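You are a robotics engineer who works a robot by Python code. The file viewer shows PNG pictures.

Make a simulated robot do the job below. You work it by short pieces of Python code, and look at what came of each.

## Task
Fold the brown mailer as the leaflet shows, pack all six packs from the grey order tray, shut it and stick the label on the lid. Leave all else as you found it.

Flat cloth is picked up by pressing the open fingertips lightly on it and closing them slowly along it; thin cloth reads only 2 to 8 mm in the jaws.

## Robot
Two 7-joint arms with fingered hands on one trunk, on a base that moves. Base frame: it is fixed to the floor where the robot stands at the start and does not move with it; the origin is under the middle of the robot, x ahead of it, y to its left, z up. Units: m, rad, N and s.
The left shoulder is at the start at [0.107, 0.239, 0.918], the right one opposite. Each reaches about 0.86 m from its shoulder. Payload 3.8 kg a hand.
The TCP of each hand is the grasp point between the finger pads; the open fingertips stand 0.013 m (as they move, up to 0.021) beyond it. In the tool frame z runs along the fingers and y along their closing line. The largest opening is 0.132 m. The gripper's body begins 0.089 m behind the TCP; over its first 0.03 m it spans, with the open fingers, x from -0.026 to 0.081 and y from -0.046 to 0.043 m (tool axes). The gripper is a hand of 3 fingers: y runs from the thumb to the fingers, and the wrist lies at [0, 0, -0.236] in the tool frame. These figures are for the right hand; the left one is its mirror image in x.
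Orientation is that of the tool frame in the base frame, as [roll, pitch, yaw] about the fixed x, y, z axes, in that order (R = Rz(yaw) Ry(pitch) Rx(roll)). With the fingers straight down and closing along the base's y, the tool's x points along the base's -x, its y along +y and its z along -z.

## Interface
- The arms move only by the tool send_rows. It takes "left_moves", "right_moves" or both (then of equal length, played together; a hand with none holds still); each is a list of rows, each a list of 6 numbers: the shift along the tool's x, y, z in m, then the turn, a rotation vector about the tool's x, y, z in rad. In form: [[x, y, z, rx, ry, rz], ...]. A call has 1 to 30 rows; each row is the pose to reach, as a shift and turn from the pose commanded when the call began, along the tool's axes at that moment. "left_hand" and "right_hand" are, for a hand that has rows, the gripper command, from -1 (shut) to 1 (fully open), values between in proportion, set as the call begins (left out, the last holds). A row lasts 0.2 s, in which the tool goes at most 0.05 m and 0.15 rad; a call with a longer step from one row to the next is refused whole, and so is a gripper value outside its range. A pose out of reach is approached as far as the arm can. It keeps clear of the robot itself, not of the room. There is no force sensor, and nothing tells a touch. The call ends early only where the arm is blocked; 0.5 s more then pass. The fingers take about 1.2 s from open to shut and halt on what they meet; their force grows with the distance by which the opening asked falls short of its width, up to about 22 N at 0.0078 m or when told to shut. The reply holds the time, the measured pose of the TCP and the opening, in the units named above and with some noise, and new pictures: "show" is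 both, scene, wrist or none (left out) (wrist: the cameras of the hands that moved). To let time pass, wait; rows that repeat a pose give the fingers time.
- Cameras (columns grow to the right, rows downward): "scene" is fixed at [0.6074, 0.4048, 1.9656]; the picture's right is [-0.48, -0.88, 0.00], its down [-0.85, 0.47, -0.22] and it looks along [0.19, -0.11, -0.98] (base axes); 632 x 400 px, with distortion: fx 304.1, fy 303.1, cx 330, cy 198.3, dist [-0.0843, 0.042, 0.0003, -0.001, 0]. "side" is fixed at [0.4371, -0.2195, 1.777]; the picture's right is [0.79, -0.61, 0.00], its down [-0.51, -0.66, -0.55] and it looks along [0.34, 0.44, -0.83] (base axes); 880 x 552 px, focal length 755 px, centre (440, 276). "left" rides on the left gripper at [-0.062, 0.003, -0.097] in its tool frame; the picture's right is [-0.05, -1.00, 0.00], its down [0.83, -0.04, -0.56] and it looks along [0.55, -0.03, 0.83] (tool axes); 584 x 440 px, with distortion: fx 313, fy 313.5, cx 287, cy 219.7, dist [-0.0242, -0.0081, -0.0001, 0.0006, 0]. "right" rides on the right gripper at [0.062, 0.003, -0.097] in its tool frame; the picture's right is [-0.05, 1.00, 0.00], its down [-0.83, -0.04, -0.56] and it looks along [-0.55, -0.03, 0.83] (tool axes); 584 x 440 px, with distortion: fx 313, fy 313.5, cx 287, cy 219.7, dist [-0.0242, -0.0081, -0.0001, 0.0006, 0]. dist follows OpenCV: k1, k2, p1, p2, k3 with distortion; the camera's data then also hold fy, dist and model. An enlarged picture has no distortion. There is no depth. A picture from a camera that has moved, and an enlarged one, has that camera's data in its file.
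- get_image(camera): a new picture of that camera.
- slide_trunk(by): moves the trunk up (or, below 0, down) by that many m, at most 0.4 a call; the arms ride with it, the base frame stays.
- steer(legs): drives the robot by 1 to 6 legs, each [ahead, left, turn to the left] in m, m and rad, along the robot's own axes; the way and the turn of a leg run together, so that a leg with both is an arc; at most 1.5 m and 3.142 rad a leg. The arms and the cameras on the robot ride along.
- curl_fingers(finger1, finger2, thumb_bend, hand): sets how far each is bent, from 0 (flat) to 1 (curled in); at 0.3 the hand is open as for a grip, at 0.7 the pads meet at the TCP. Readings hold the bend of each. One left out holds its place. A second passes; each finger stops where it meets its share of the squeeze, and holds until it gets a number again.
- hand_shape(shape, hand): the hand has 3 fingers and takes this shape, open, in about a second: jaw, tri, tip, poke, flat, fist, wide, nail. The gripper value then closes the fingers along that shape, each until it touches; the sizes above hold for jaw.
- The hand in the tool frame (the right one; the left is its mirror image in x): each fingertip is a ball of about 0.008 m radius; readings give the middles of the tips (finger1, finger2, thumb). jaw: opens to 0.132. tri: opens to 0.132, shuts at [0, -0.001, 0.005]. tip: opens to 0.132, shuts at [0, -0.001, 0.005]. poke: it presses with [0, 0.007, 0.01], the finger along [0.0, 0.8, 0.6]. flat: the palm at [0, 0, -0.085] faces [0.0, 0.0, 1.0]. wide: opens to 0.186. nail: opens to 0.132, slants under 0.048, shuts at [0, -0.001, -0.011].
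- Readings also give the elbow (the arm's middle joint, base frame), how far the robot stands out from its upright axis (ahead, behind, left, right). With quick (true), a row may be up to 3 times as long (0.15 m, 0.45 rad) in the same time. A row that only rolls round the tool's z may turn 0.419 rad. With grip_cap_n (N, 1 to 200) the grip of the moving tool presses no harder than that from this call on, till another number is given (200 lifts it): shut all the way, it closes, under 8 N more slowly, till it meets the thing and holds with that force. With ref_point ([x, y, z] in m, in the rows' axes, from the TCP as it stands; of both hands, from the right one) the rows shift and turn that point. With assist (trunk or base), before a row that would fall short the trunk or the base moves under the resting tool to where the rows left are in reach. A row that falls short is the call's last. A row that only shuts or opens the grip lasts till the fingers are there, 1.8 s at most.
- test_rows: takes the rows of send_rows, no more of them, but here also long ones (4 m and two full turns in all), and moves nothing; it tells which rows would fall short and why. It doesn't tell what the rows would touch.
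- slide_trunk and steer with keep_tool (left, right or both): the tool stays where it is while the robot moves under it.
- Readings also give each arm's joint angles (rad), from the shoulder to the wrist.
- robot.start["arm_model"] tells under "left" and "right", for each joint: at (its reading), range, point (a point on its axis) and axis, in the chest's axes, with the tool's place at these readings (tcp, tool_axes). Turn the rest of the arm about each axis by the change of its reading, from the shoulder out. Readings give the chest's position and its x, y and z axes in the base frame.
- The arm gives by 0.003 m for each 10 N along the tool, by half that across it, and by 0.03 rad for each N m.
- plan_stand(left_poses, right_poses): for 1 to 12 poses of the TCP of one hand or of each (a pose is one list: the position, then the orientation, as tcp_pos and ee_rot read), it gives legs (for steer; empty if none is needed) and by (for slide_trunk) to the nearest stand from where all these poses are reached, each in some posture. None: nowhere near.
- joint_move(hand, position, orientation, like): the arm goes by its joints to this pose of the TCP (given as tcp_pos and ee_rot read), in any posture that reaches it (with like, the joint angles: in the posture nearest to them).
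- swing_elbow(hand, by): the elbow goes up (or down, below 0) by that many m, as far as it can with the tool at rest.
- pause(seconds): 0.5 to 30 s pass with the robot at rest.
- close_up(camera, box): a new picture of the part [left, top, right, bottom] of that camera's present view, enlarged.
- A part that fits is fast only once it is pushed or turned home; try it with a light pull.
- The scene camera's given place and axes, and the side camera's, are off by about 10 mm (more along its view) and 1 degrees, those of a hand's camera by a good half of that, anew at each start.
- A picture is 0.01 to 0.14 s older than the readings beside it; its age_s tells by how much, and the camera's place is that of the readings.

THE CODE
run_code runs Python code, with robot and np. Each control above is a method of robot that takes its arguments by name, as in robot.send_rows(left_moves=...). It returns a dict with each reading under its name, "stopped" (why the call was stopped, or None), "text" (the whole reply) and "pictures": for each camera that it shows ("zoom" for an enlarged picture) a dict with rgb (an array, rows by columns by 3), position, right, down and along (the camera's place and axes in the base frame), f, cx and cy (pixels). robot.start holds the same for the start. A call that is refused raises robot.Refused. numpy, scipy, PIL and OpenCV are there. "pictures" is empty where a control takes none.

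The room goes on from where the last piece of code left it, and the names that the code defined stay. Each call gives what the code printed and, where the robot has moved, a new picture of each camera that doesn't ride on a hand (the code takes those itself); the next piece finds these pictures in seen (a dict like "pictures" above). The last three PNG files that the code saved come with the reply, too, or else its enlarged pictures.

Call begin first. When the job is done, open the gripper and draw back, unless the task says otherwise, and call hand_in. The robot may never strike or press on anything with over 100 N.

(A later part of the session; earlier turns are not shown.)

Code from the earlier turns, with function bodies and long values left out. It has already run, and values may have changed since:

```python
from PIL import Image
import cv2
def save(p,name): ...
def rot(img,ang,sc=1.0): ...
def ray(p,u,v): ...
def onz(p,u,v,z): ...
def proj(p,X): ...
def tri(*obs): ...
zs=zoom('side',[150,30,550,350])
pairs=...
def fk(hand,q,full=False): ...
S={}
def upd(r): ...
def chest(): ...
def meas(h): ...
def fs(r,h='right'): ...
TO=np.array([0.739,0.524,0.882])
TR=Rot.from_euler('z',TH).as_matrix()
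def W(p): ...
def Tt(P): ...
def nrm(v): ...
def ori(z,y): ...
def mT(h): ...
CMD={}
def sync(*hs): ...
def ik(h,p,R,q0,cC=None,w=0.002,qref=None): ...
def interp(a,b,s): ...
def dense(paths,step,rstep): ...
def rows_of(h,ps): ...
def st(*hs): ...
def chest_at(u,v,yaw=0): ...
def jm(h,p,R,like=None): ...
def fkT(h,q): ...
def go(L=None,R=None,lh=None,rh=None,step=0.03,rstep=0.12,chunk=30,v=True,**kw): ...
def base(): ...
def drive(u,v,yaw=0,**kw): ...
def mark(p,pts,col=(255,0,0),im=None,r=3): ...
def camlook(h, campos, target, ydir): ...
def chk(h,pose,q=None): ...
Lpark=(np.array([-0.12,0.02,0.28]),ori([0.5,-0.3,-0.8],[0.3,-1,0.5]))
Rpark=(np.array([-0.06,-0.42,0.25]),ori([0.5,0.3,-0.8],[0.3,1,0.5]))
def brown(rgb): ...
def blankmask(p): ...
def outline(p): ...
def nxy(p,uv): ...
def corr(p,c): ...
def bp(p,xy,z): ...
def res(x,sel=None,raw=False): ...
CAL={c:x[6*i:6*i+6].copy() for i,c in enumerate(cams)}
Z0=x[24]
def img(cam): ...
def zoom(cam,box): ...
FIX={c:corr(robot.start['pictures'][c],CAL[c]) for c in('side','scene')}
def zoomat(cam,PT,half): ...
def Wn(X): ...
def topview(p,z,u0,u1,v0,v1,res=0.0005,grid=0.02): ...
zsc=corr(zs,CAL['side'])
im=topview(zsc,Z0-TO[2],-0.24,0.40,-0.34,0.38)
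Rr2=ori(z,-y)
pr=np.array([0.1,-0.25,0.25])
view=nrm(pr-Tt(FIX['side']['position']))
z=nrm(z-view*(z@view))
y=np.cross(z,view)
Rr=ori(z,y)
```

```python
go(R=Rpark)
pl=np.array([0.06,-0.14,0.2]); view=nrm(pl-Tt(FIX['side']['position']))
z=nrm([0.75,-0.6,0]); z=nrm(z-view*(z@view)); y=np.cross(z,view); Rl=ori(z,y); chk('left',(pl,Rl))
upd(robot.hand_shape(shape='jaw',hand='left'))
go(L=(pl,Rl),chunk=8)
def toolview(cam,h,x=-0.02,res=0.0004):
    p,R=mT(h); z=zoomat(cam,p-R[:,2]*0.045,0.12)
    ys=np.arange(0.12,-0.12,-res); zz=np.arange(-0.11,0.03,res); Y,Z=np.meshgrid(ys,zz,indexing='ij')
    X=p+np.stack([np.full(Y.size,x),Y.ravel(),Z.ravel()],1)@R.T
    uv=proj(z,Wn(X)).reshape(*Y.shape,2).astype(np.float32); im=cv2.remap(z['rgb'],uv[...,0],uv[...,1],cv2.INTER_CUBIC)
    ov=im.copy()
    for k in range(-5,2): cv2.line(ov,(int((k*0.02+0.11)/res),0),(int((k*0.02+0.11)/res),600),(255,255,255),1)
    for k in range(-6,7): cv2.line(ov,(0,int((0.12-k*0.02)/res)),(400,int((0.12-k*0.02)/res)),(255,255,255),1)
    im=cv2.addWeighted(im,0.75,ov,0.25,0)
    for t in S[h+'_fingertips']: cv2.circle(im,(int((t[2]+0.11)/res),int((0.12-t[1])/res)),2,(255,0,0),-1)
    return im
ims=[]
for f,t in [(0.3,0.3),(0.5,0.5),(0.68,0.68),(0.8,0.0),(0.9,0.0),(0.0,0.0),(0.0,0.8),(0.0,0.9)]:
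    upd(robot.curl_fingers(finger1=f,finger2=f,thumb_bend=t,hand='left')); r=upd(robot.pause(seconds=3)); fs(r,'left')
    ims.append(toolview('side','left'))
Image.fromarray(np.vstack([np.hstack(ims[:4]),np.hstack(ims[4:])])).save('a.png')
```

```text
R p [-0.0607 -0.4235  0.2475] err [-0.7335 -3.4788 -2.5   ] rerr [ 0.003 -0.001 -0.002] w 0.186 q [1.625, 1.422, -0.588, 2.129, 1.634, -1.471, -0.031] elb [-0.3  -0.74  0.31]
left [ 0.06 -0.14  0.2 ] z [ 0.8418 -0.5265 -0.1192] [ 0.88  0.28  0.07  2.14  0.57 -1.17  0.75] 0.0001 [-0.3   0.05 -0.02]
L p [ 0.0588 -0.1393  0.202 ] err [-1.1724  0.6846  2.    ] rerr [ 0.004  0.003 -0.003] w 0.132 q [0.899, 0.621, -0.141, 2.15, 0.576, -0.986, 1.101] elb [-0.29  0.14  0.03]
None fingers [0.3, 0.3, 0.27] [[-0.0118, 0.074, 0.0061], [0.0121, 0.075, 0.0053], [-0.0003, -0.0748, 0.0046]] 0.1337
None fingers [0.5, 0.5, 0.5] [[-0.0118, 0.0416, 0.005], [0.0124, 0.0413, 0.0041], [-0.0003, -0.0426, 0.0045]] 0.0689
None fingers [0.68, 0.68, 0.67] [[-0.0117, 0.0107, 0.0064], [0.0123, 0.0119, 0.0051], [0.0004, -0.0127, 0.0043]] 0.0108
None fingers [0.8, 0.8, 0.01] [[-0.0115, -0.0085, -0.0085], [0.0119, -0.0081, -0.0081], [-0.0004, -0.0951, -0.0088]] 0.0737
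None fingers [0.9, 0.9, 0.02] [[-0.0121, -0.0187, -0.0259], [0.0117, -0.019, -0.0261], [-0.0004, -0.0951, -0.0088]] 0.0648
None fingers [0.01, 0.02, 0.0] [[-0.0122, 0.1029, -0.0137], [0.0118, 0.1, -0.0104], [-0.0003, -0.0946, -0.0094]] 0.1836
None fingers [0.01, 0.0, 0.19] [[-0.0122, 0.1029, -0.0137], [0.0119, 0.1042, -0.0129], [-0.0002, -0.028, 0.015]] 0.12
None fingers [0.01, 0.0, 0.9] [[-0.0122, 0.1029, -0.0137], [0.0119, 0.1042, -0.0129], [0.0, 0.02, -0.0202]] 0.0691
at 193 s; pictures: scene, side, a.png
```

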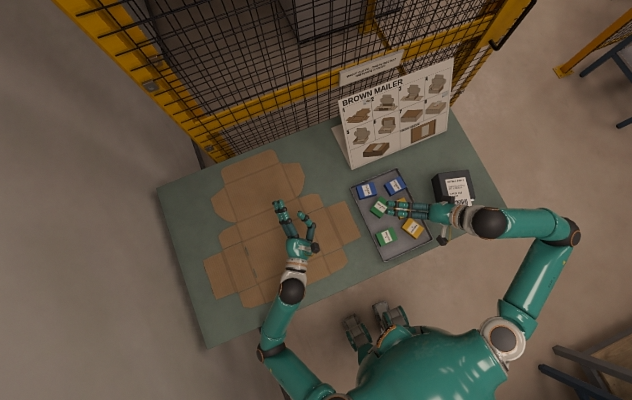

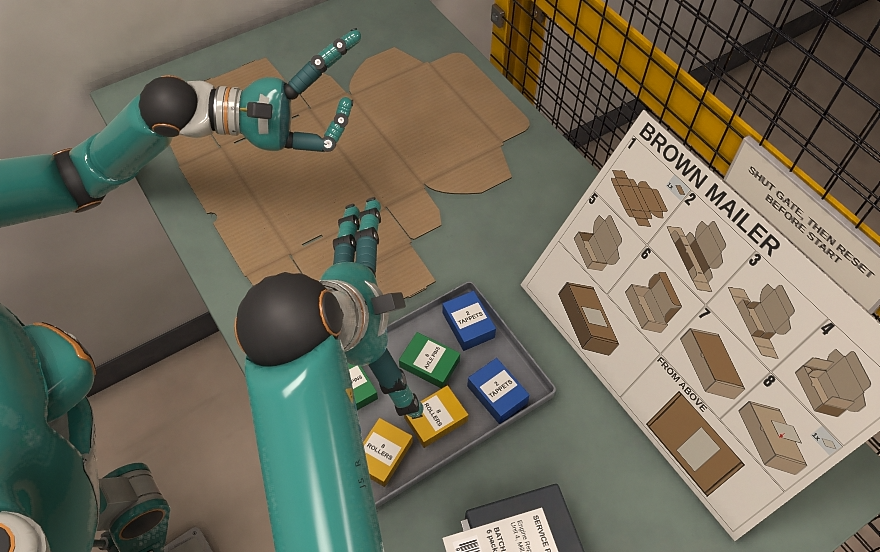

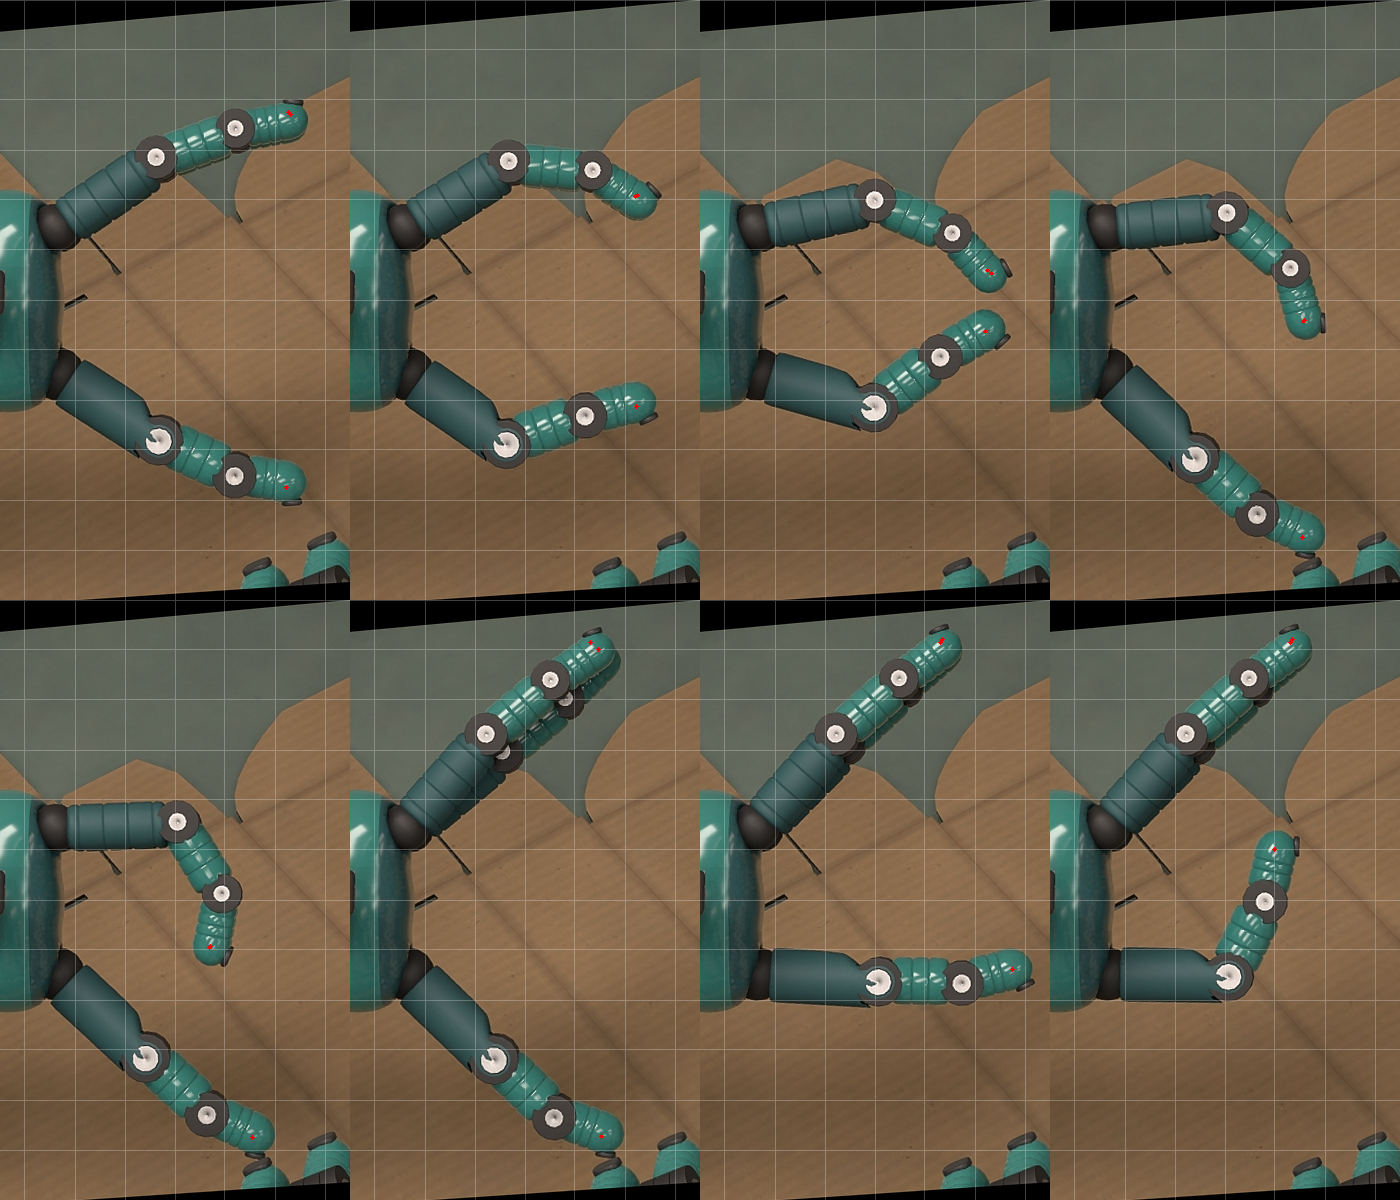

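```python
upd(robot.hand_shape(shape='jaw',hand='left')); r=upd(robot.pause(seconds=1.5)); fs(r,'left')
RLd=ori([0,0,-1],[0,-1,0])
go(L=[(np.array([0.04,-0.05,0.2]),ori([0.5,-0.3,-0.8],[0.3,-1,0.5])),(np.array([0.035,0.05,0.08]),RLd)],lh=0.0,chunk=8)
def tips(h):
    p,R=mT(h); return p+np.array(S[h+'_fingertips'])@R.T
for z in [0.03,0.02,0.017,0.015,0.013,0.011,0.009]:
    go(L=(np.array([0.035,0.05,z]),RLd),v=False); upd(robot.pause(seconds=0.5))
    print(z,(mT('left')[0]-CMD['left'][0])*1000,tips('left')[:,2],S['left_width'],S['left_fingertips'])
st('left')
```

```text
None jaw [0.3, 0.3, 0.28] [[-0.0119, 0.074, 0.0051], [0.0123, 0.0741, 0.0053], [-0.0003, -0.0754, 0.0039]] 0.132
L p [0.034  0.0487 0.0797] err [-1.0063 -1.2619 -0.3   ] rerr [0.003 0.003 0.001] w 0.0656 q [1.574, 1.072, -0.84, 1.36, 1.461, -1.836, -0.956] elb [-0.22  0.19  0.24]
0.03 [-2.8389  0.1843 -0.1   ] [0.0248 0.0255 0.0263] 0.0656 [[-0.0125, 0.0406, 0.005], [0.0125, 0.0401, 0.0043], [0.0005, -0.0428, 0.0037]]
0.02 [-1.0718  0.6396 -1.7   ] [0.0132 0.0139 0.0147] 0.0656 [[-0.0125, 0.0406, 0.005], [0.0125, 0.0401, 0.0043], [0.0005, -0.0428, 0.0037]]
0.017 [-3.1204 -0.041  -0.4   ] [0.0115 0.0122 0.013 ] 0.0656 [[-0.0125, 0.0406, 0.005], [0.0125, 0.0401, 0.0043], [0.0005, -0.0428, 0.0037]]
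0.015 [-1.0805  0.7392 -1.    ] [0.009  0.0097 0.0103] 0.0655 [[-0.0125, 0.0406, 0.005], [0.0125, 0.0401, 0.0043], [0.0005, -0.0428, 0.0037]]
0.013 [-1.0631  0.5399  1.    ] [0.0091 0.0099 0.0101] 0.0655 [[-0.0125, 0.0406, 0.005], [0.0125, 0.0402, 0.0043], [0.0005, -0.0428, 0.0037]]
0.011 [-1.9938 -1.4485  3.6   ] [0.0098 0.0104 0.0107] 0.0654 [[-0.0125, 0.0406, 0.005], [0.0125, 0.0402, 0.0043], [0.0005, -0.0428, 0.0037]]
0.009 [-2.0112 -1.2492  5.8   ] [0.01   0.0098 0.0108] 0.0655 [[-0.0125, 0.0406, 0.005], [0.0118, 0.0406, 0.0053], [0.0005, -0.0428, 0.0037]]
L p [0.033  0.0488 0.0148] err [-2.0112 -1.2492  5.8   ] rerr [-0.007 -0.003  0.004] w 0.0655 q [1.456, 1.052, -0.85, 1.379, 1.405, -1.717, -0.962] elb [-0.22  0.19  0.21]
at 209 s; pictures: scene, side
```

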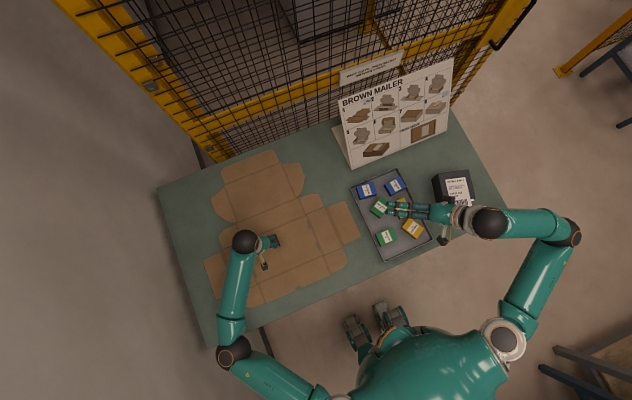

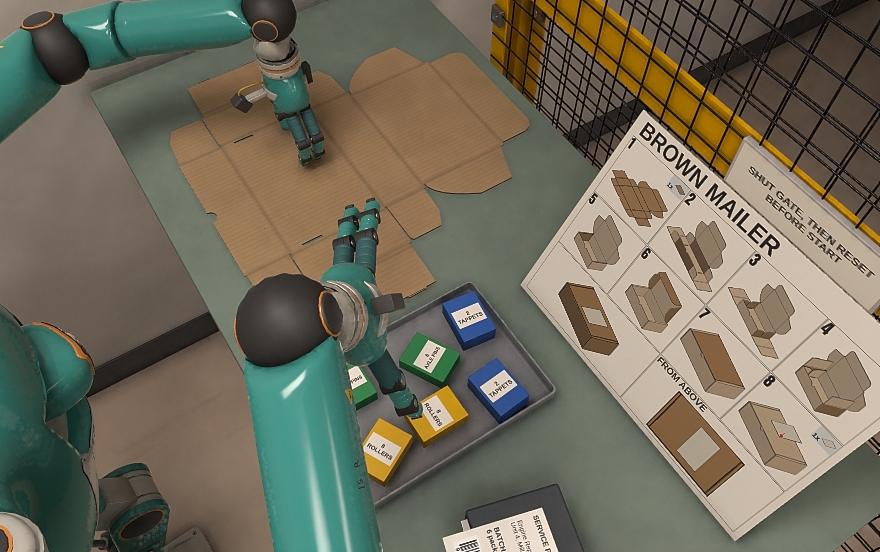

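```python
def at(pt,R,off): return (np.array(pt,float)-R@np.array(off,float),R)
def ftip(h):
    t=np.array(S[h+'_fingertips']); return (t[0]+t[1])/2
def scoopR(d,tilt):
    d=nrm(d); a=np.radians(tilt); return ori(d*np.sin(a)+[0,0,-np.cos(a)],-d)
upd(robot.hand_shape(shape='jaw',hand='right'))
go(R=[CMD['right']]*2,rh=-0.85); upd(robot.pause(seconds=1))
r=upd(robot.curl_fingers(thumb_bend=0.3,hand='right')); r=upd(robot.pause(seconds=2)); fs(r)
Rs=scoopR([1,0,0],27); FT=ftip('right')
chk('right',at([-0.16,-0.06,0.08],Rs,FT)); chk('right',at([-0.16,-0.06,0.01],Rs,FT)); chk('right',at([-0.04,-0.06,0.06],Rs,FT))
```

```text
R p [-0.062  -0.4234  0.2482] err [-2.046  -3.3925 -1.8   ] rerr [ 0.003 -0.     0.002] w 0.0104 q [1.63, 1.419, -0.588, 2.124, 1.635, -1.477, -0.035] elb [-0.3  -0.73  0.31]
None fingers [0.67, 0.68, 0.3] [[0.0122, 0.0132, 0.0053], [-0.012, 0.0122, 0.0051], [-0.001, -0.0786, 0.0032]] 0.0767
right [-0.151  -0.0599  0.0904] z [ 0.454  0.    -0.891] [ 2.17  0.16 -1.32  1.62  1.3  -1.66 -1.23] 0.0 [-0.19 -0.35  0.32]
right [-0.151  -0.0599  0.0204] z [ 0.454  0.    -0.891] [ 2.07  0.11 -1.43  1.62  1.19 -1.58 -1.18] 0.0 [-0.18 -0.35  0.28]
right [-0.031  -0.0599  0.0704] z [ 0.454  0.    -0.891] [ 2.09  0.16 -1.35  1.25  1.22 -1.51 -1.59] 0.0001 [-0.18 -0.36  0.29]
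at 218 s; pictures: scene, side
```

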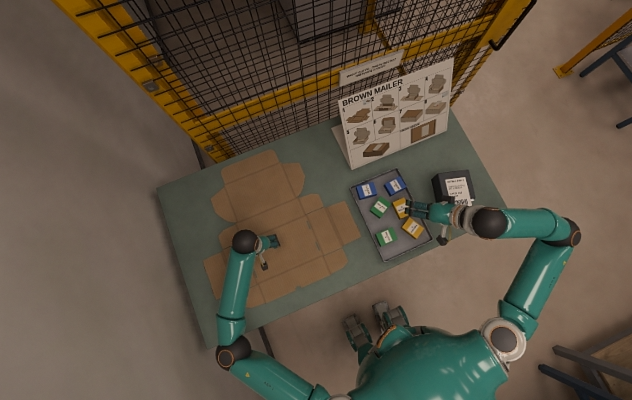

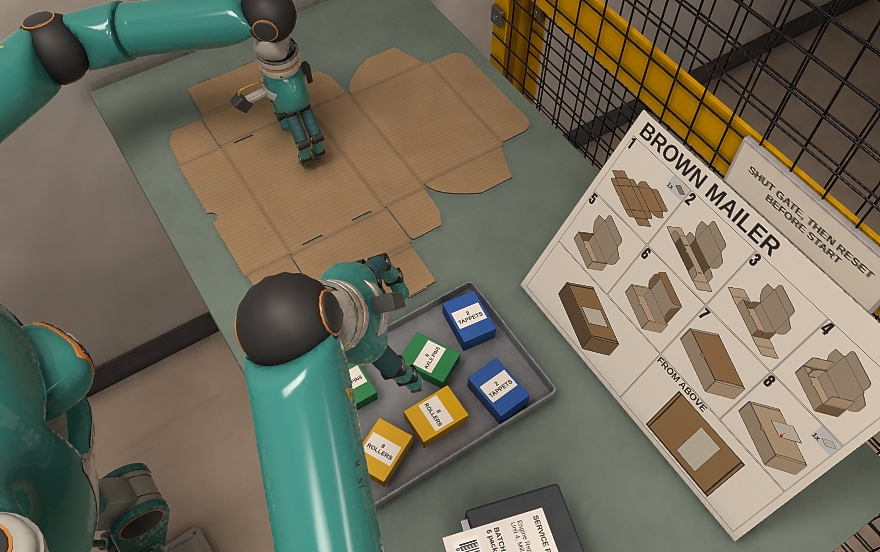

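```python
go(R=[at([-0.14,-0.2,0.16],scoopR([0.7,0.7,0],27),FT),at([-0.16,-0.06,0.06],Rs,FT)],chunk=10)
upd(robot.pause(seconds=0.5)); sync('right')
for z in [0.02,0.014,0.012,0.010,0.008]:
    go(R=at([-0.16,-0.06,z],Rs,FT),v=False); upd(robot.pause(seconds=0.5))
    print(z,(mT('right')[0]-CMD['right'][0])*1000,tips('right')[:2].ravel())
st()
def wz(h,pt,half=0.04): return zoomat(h,pt,half)['rgb']
Image.fromarray(np.hstack([img('right')['rgb'],wz('right',[-0.15,-0.06,0.005],0.03)])).save('a.png')
```

```text
R p [-0.1516 -0.0611  0.0692] err [-0.5192 -1.2005 -1.1989] rerr [-0.002 -0.002 -0.005] w 0.077 q [2.023, 0.115, -1.244, 1.625, 1.155, -1.765, -1.258] elb [-0.18 -0.35  0.27]
0.02 [-3.4992 -1.5608  1.1011] [-0.1639 -0.0736  0.0208 -0.1631 -0.0495  0.0214]
0.014 [-0.8656 -1.833  -0.6989] [-0.1613 -0.0739  0.013  -0.1604 -0.0497  0.0136]
0.012 [-0.6496  0.2938 -0.5989] [-0.161  -0.0718  0.0111 -0.1602 -0.0476  0.0117]
0.01 [-2.5076 -0.2698  0.9011] [-0.1629 -0.0724  0.0106 -0.1621 -0.0482  0.0112]
0.008 [-0.58   -0.5032  1.6011] [-0.161  -0.0726  0.0093 -0.1601 -0.0484  0.0099]
L p [0.0337 0.0484 0.015 ] err [-1.2791 -1.5869  6.    ] rerr [-0.009 -0.004  0.003] w 0.0662 q [1.456, 1.051, -0.85, 1.381, 1.407, -1.717, -0.96] elb [-0.23  0.19  0.21]
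R p [-0.1516 -0.0604  0.02  ] err [-0.58   -0.5032  1.6011] rerr [-0.    -0.002 -0.001] w 0.077 q [1.96, 0.093, -1.34, 1.621, 1.091, -1.689, -1.225] elb [-0.18 -0.35  0.24]
Traceback (most recent call last):
  File "code34", line 9, in <module>
    Image.fromarray(np.hstack([img('right')['rgb'],wz('right',[-0.15,-0.06,0.005],0.03)])).save('a.png')
                    ~~~~~~~~~^^^^^^^^^^^^^^^^^^^^^^^^^^^^^^^^^^^^^^^^^^^^^^^^^^^^^^^^^^^^
ValueError: all the input array dimensions except for the concatenation axis must match exactly, but along dimension 0, the array at index 0 has size 440 and the array at index 1 has size 443
at 232 s; pictures: scene, side, 224_zoom.png
```

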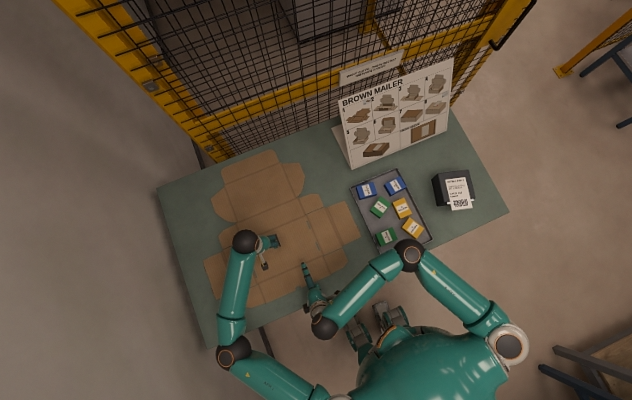

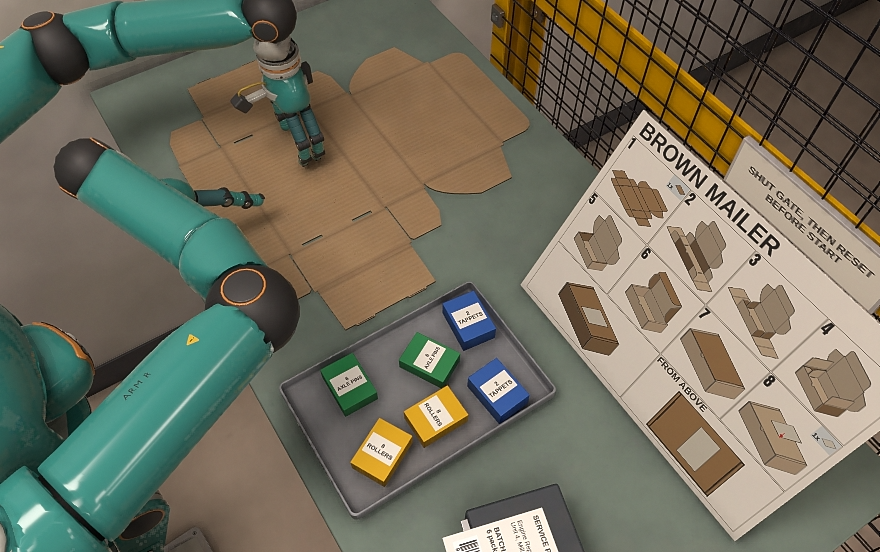

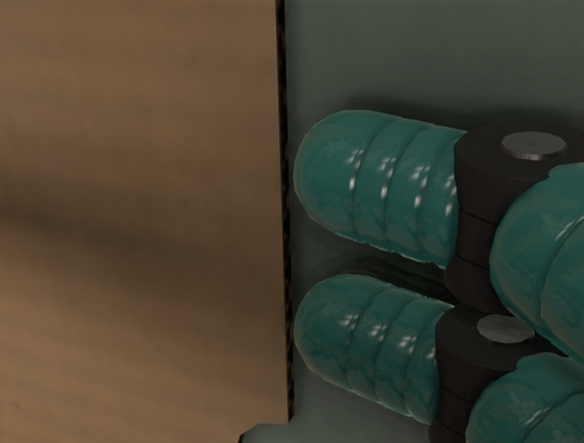

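```python
def sheet(ims,name='a.png',cols=3,h=400):
    ims=[i['rgb'] if isinstance(i,dict) else i for i in ims]
    ims=[cv2.resize(i,(int(i.shape[1]*h/i.shape[0]),h),interpolation=cv2.INTER_AREA) for i in ims]
    rows=[np.hstack(ims[i:i+cols]) for i in range(0,len(ims),cols)]; w=max(r.shape[1] for r in rows)
    Image.fromarray(np.vstack([np.pad(r,((0,0),(0,w-r.shape[1]),(0,0))) for r in rows])).save(name)
ims=[]
for u in [-0.152,-0.149,-0.146,-0.143]:
    go(R=at([u,-0.06,0.0088],Rs,FT),v=False,step=0.003); upd(robot.pause(seconds=0.5))
    print(u,(mT('right')[0]-CMD['right'][0])*1000,tips('right')[:2].ravel(),S['right_fingertips'][:2])
    ims.append(zoomat('right',[-0.145,-0.06,0.005],0.03))
sheet(ims,cols=2)
```

```text
-0.152 [ 0.0917 -0.9514  0.7011] [-0.1523 -0.073   0.0092 -0.1515 -0.0488  0.0098] [[0.0122, 0.0132, 0.0053], [-0.012, 0.0122, 0.0051]]
-0.149 [ 0.8994 -2.0246  2.1011] [-0.1485 -0.0741  0.0106 -0.1477 -0.0499  0.0112] [[0.0122, 0.0132, 0.0053], [-0.012, 0.0122, 0.0051]]
-0.146 [-0.5895  0.2152  2.1011] [-0.147  -0.0719  0.0106 -0.1462 -0.0477  0.0112] [[0.0122, 0.0132, 0.0053], [-0.012, 0.0122, 0.0051]]
-0.143 [-0.4144 -0.5117  1.9011] [-0.1438 -0.0726  0.0104 -0.143  -0.0484  0.011 ] [[0.0122, 0.0132, 0.0053], [-0.012, 0.0122, 0.0051]]
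at 237 s; pictures: scene, side, a.png
```

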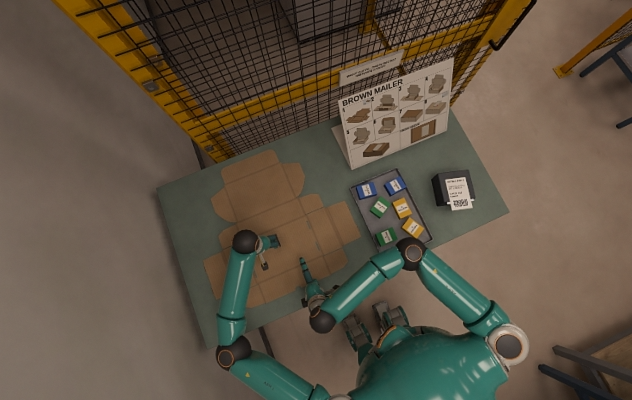

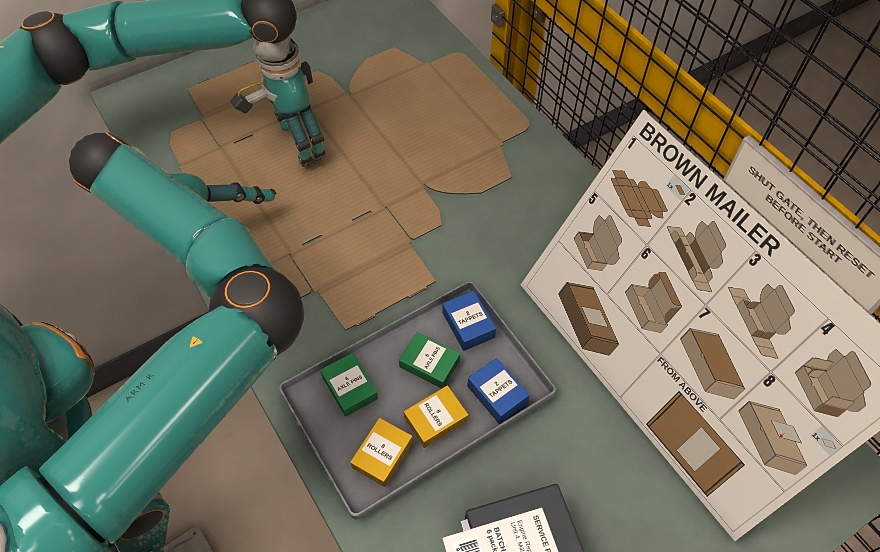

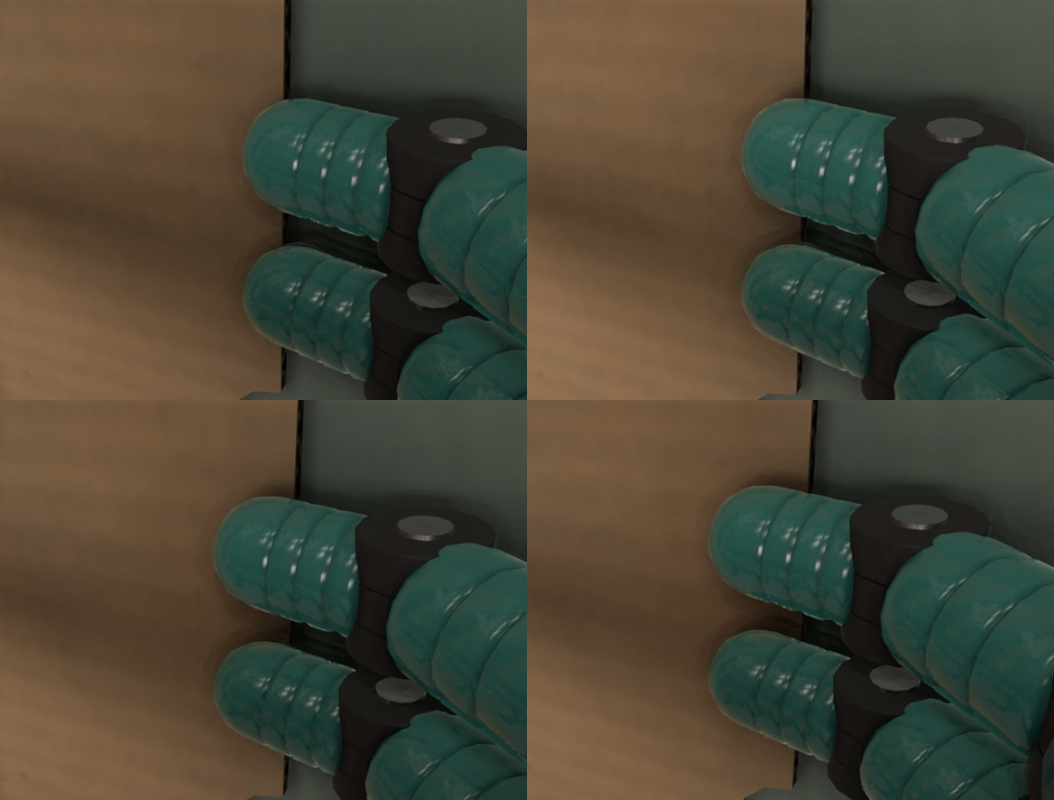

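```python
ims=[]
for z in [0.014,0.022]:
    go(R=at([-0.143,-0.06,z],Rs,FT),v=False,step=0.003); upd(robot.pause(seconds=0.5))
    ims.append(zoomat('right',[-0.145,-0.06,0.005],0.03))
ims.append(zoomat('left',[-0.145,-0.06,0.005],0.05)); ims.append(zoomat('scene',[-0.1,-0.02,0.005],0.15))
sheet(ims,cols=2)
```

```text
at 240 s; pictures: scene, side, a.png
```

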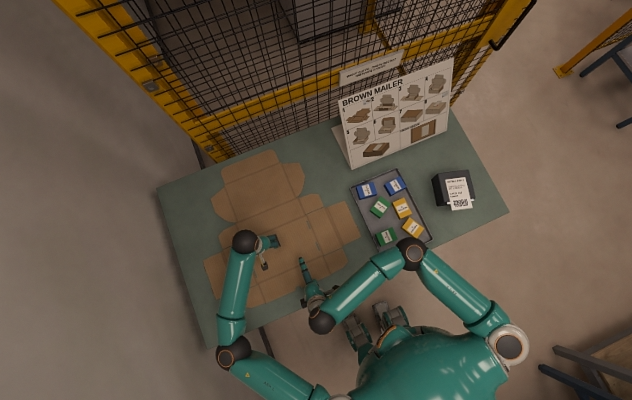

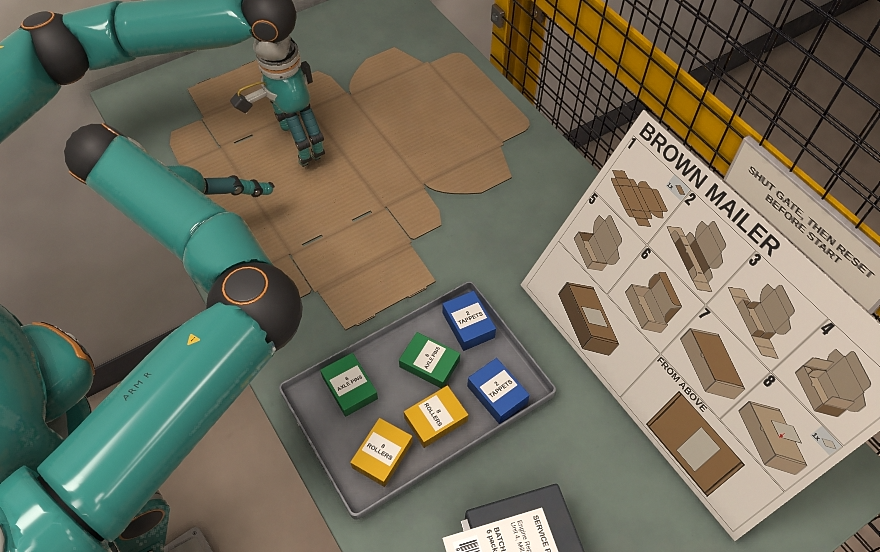

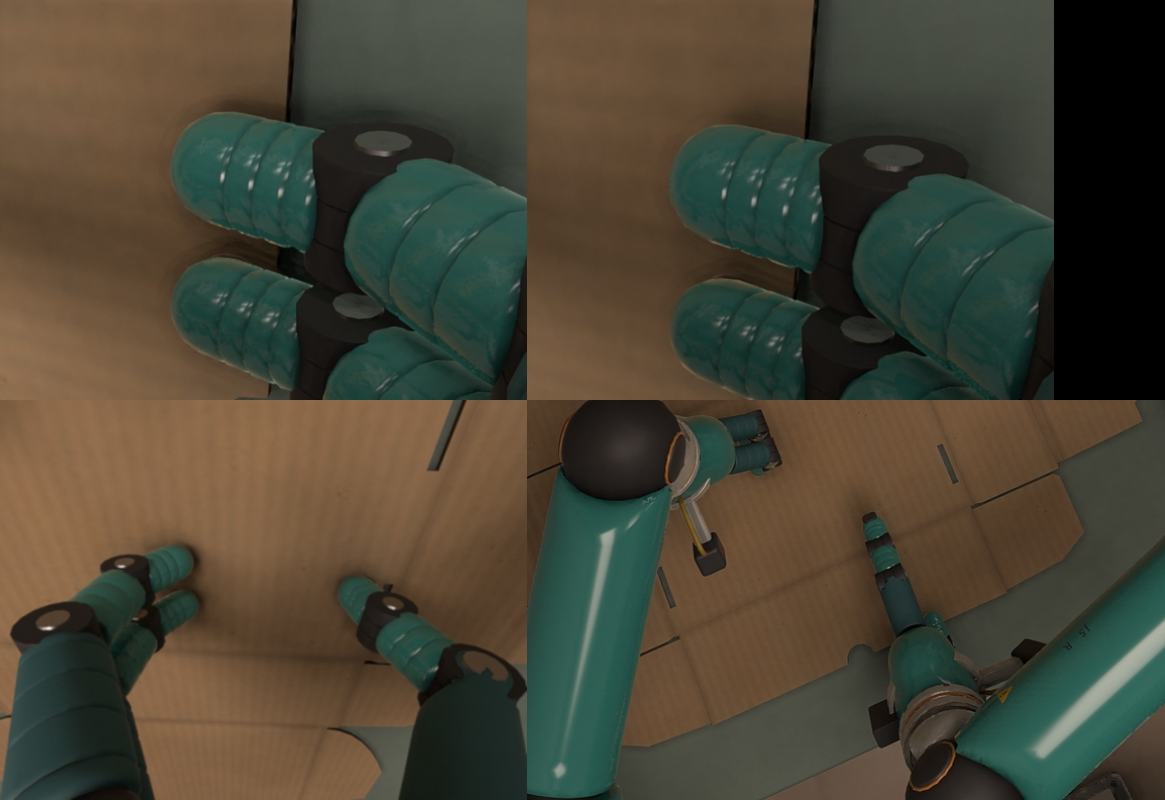

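```python
Rs=scoopR([1,0,0],12)
go(R=[at([-0.158,-0.06,0.022],Rs,FT),at([-0.158,-0.06,0.012],Rs,FT)],v=False)
ims=[]
for u,z in [(-0.158,0.009),(-0.158,0.007),(-0.152,0.007),(-0.149,0.007),(-0.146,0.007),(-0.144,0.007)]:
    go(R=at([u,-0.06,z],Rs,FT),v=False,step=0.003); upd(robot.pause(seconds=0.5))
    print(u,(mT('right')[0]-CMD['right'][0])*1000,tips('right')[:2].ravel(),S['right_fingertips'][:2])
    ims.append(zoomat('right',[-0.145,-0.06,0.005],0.03))
sheet(ims,cols=3)
```

```text
-0.158 [ 0.0234 -0.1684  0.7732] [-0.1584 -0.0723  0.0096 -0.1575 -0.0481  0.0099] [[0.0122, 0.0132, 0.0053], [-0.012, 0.0122, 0.0051]]
-0.158 [ 0.448  -0.4325  1.9732] [-0.158  -0.0725  0.0088 -0.1571 -0.0483  0.0091] [[0.0122, 0.0132, 0.0053], [-0.012, 0.0122, 0.0051]]
-0.152 [0.6332 0.0066 1.6732] [-0.1518 -0.0721  0.0085 -0.1509 -0.0479  0.0088] [[0.0122, 0.0132, 0.0053], [-0.012, 0.0122, 0.0051]]
-0.149 [ 1.0163 -0.8025  1.3732] [-0.1484 -0.0729  0.0082 -0.1477 -0.0489  0.0084] [[0.0122, 0.0132, 0.0053], [-0.0118, 0.0124, 0.0052]]
-0.146 [-1.7757 -0.8847  1.9732] [-0.1495 -0.0727  0.0078 -0.1492 -0.049   0.0078] [[0.0119, 0.0146, 0.006], [-0.0118, 0.0143, 0.006]]
-0.144 [-1.8916 -0.62    2.2732] [-0.1482 -0.0726  0.0077 -0.1477 -0.0488  0.0082] [[0.0121, 0.0153, 0.0063], [-0.0117, 0.0147, 0.0059]]
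at 248 s; pictures: scene, side, a.png
```

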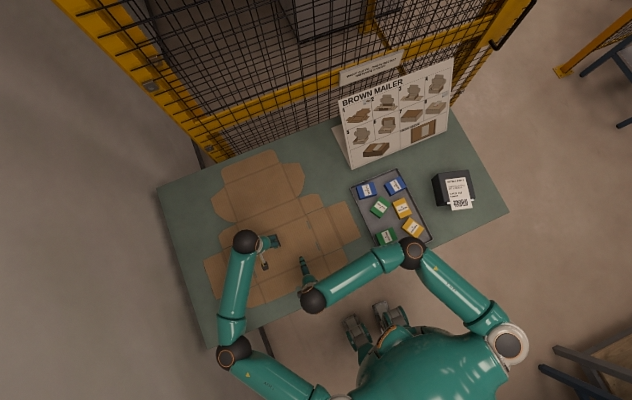

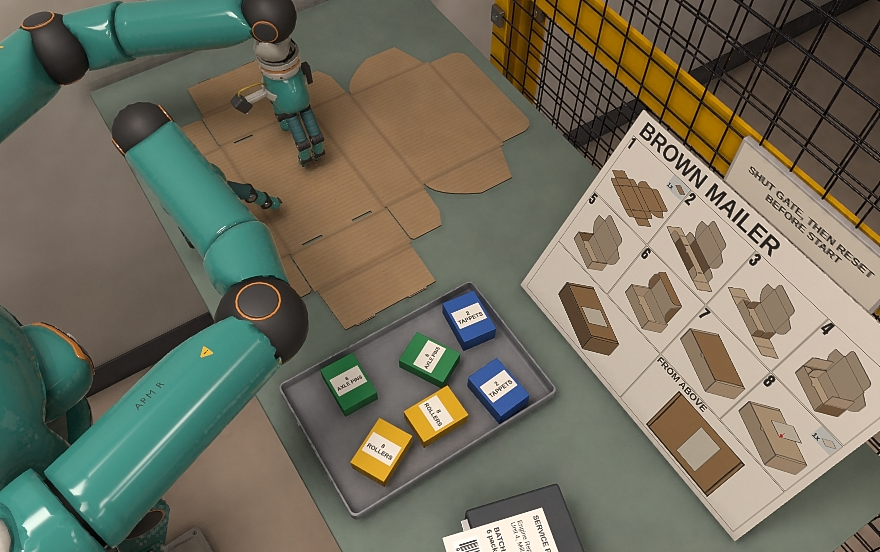

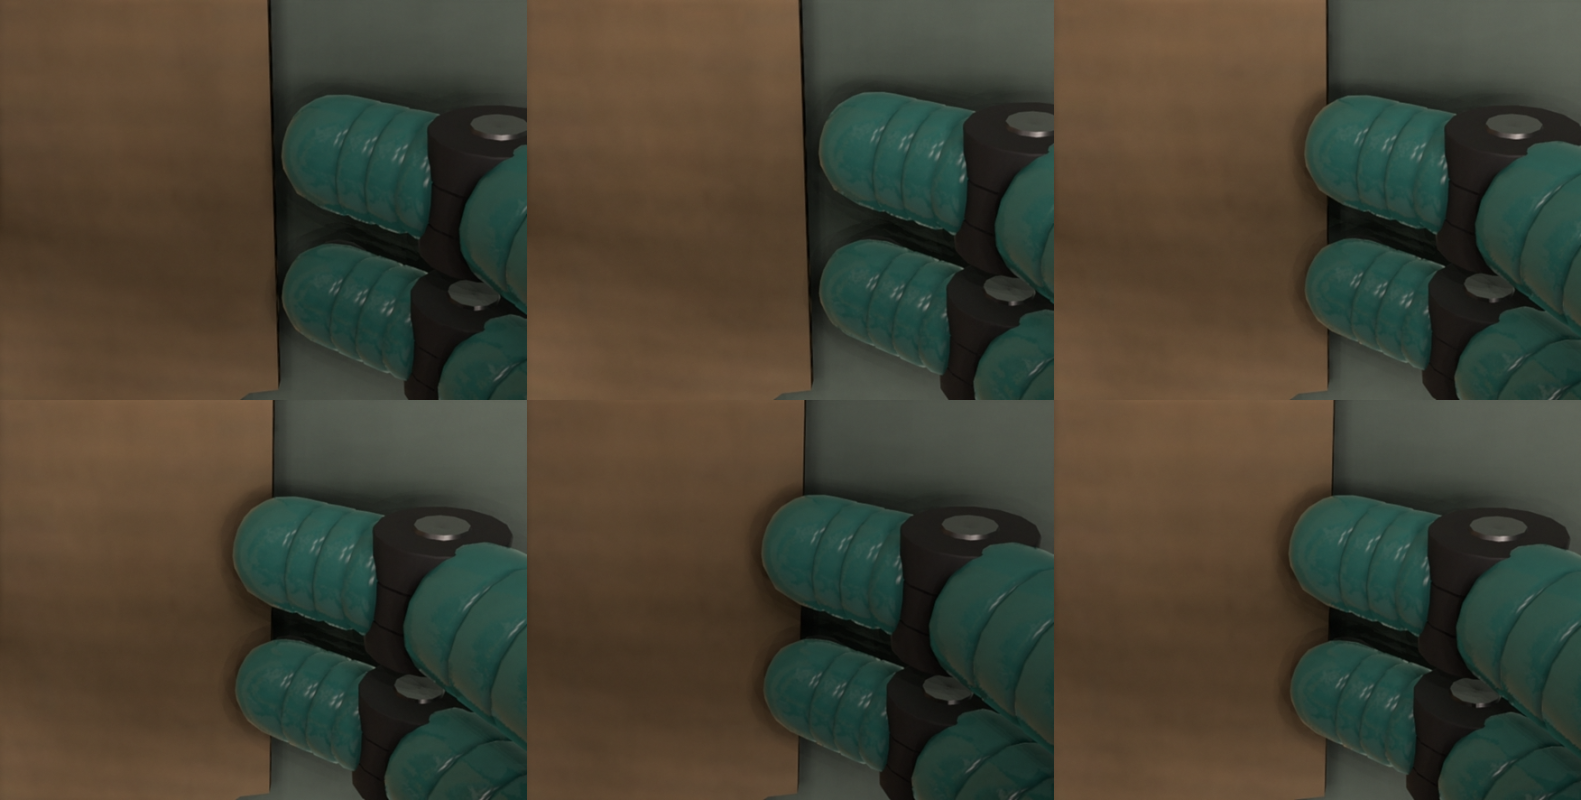

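```python
ims=[]
for u,z in [(-0.144,0.010),(-0.1438,0.014),(-0.143,0.019)]:
    go(R=at([u,-0.06,z],Rs,FT),v=False,step=0.002); upd(robot.pause(seconds=0.5))
    print(u,(mT('right')[0]-CMD['right'][0])*1000,tips('right')[:2].ravel(),S['right_fingertips'][:2])
    ims.append(zoomat('right',[-0.145,-0.06,0.005],0.03))
ims.append(zoomat('side',[-0.1,-0.0,0.0],0.2))
sheet(ims,cols=2)
```

```text
-0.144 [-0.9215 -0.2343  0.6732] [-0.1476 -0.0723  0.0083 -0.1485 -0.048   0.0091] [[0.0122, 0.0158, 0.007], [-0.0121, 0.0165, 0.006]]
-0.1438 [-0.9048 -0.4161  1.5732] [-0.1474 -0.0725  0.0132 -0.1482 -0.0482  0.014 ] [[0.0122, 0.0158, 0.007], [-0.0121, 0.0165, 0.006]]
-0.143 [ 1.4443 -0.8441  1.9732] [-0.1418 -0.0726  0.0203 -0.1418 -0.0494  0.0212] [[0.0119, 0.0131, 0.0057], [-0.0113, 0.0129, 0.0049]]
at 252 s; pictures: scene, side, a.png
```

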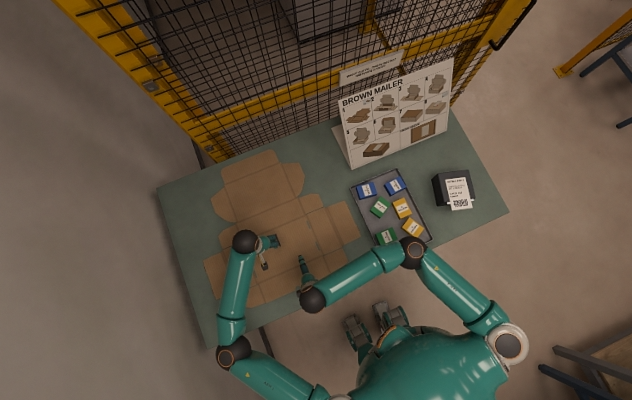

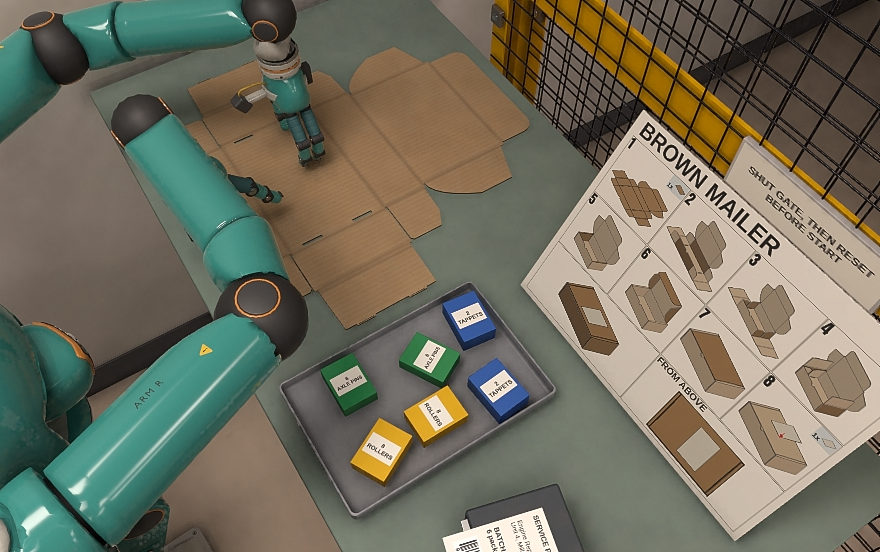

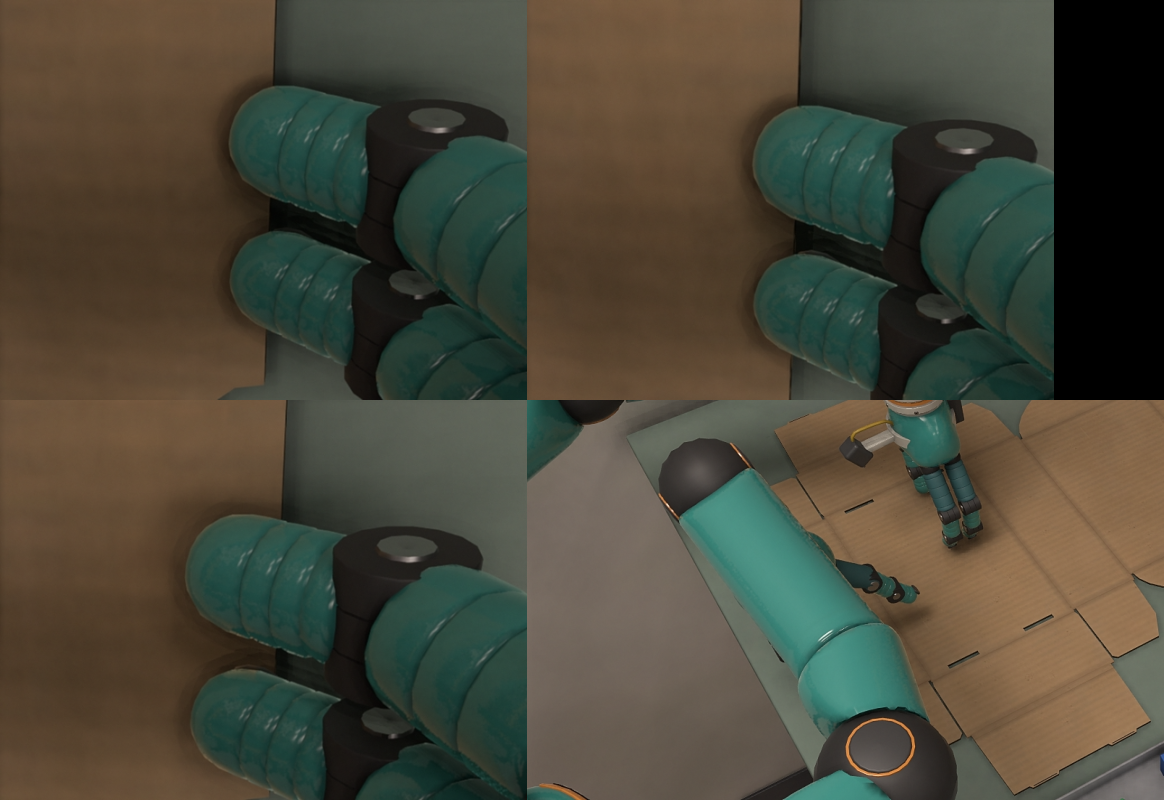

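```python
def scoop_path(Hh,d,L,FT,t0=8,t1=45,th1=7,inter=0.004,n=10,z0=0.0072):
    # Hh: point on hinge (z of board top), d: horizontal unit dir from edge to hinge
    Hh=np.array(Hh,float); d=nrm(d); up=np.array([0,0,1.]); out=[]
    for s in np.linspace(0,1,n+1):
        t=t0+(t1-t0)*s; th=np.radians(th1*s); phi=np.radians(55-(t-t0))
        E=Hh+L*(-np.cos(th)*d+np.sin(th)*up)
        c=E+0.008*(-np.cos(phi)*d+np.sin(phi)*up)+inter*d
        c[2]+= (z0-0.0081)*(1-s)
        out.append(at(c,scoopR(d,t),FT))
    return out
Hf=np.array([-0.072,-0.06,0.0015])
sp=scoop_path(Hf,[1,0,0],0.0725,FT)
chk('right',sp[-1])
R0=sp[0][1]
go(R=[at([-0.158,-0.06,0.022],R0,FT),at([-0.158,-0.06,0.012],R0,FT)],v=False)
go(R=[at([-0.158,-0.06,0.007],R0,FT),at([-0.150,-0.06,0.007],R0,FT),sp[0]],v=False,step=0.003)
ims=[]
def rep(h='right'): print((mT(h)[0]-CMD[h][0])*1000,tips(h)[:2].ravel(),S[h+'_fingertips'][:2])
rep()
for seg in [sp[1:4],sp[4:7],sp[7:]]:
    go(R=seg,v=False,rstep=0.04); upd(robot.pause(seconds=0.5)); rep()
    ims.append(zoomat('right',[-0.145,-0.06,0.005],0.03))
ims.append(zoomat('side',[-0.1,-0.0,0.0],0.2))
sheet(ims,cols=2)
```

```text
right [-0.1423 -0.0599  0.0255] z [ 0.7071  0.     -0.7071] [ 1.99  0.03 -1.47  1.7   0.84 -1.79 -1.07] 0.0 [-0.19 -0.33  0.25]
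[-1.9168  0.532   1.1299] [-0.1487 -0.0718  0.0075 -0.1479 -0.0469  0.0082] [[0.0124, 0.0145, 0.0057], [-0.0125, 0.0136, 0.0051]]
[-0.3622 -0.3692  0.5567] [-0.1485 -0.0724  0.0085 -0.1486 -0.0488  0.0082] [[0.0121, 0.0149, 0.0057], [-0.0115, 0.015, 0.0059]]
[ 0.8054 -0.6079  1.734 ] [-0.148  -0.0725  0.011  -0.1479 -0.0489  0.0108] [[0.0121, 0.0149, 0.0057], [-0.0115, 0.015, 0.0059]]
[ 1.893  -0.6259  0.9351] [-0.1451 -0.0728  0.013  -0.146  -0.0485  0.014 ] [[0.0124, 0.0128, 0.0061], [-0.0119, 0.0128, 0.0048]]
at 262 s; pictures: scene, side, a.png
```

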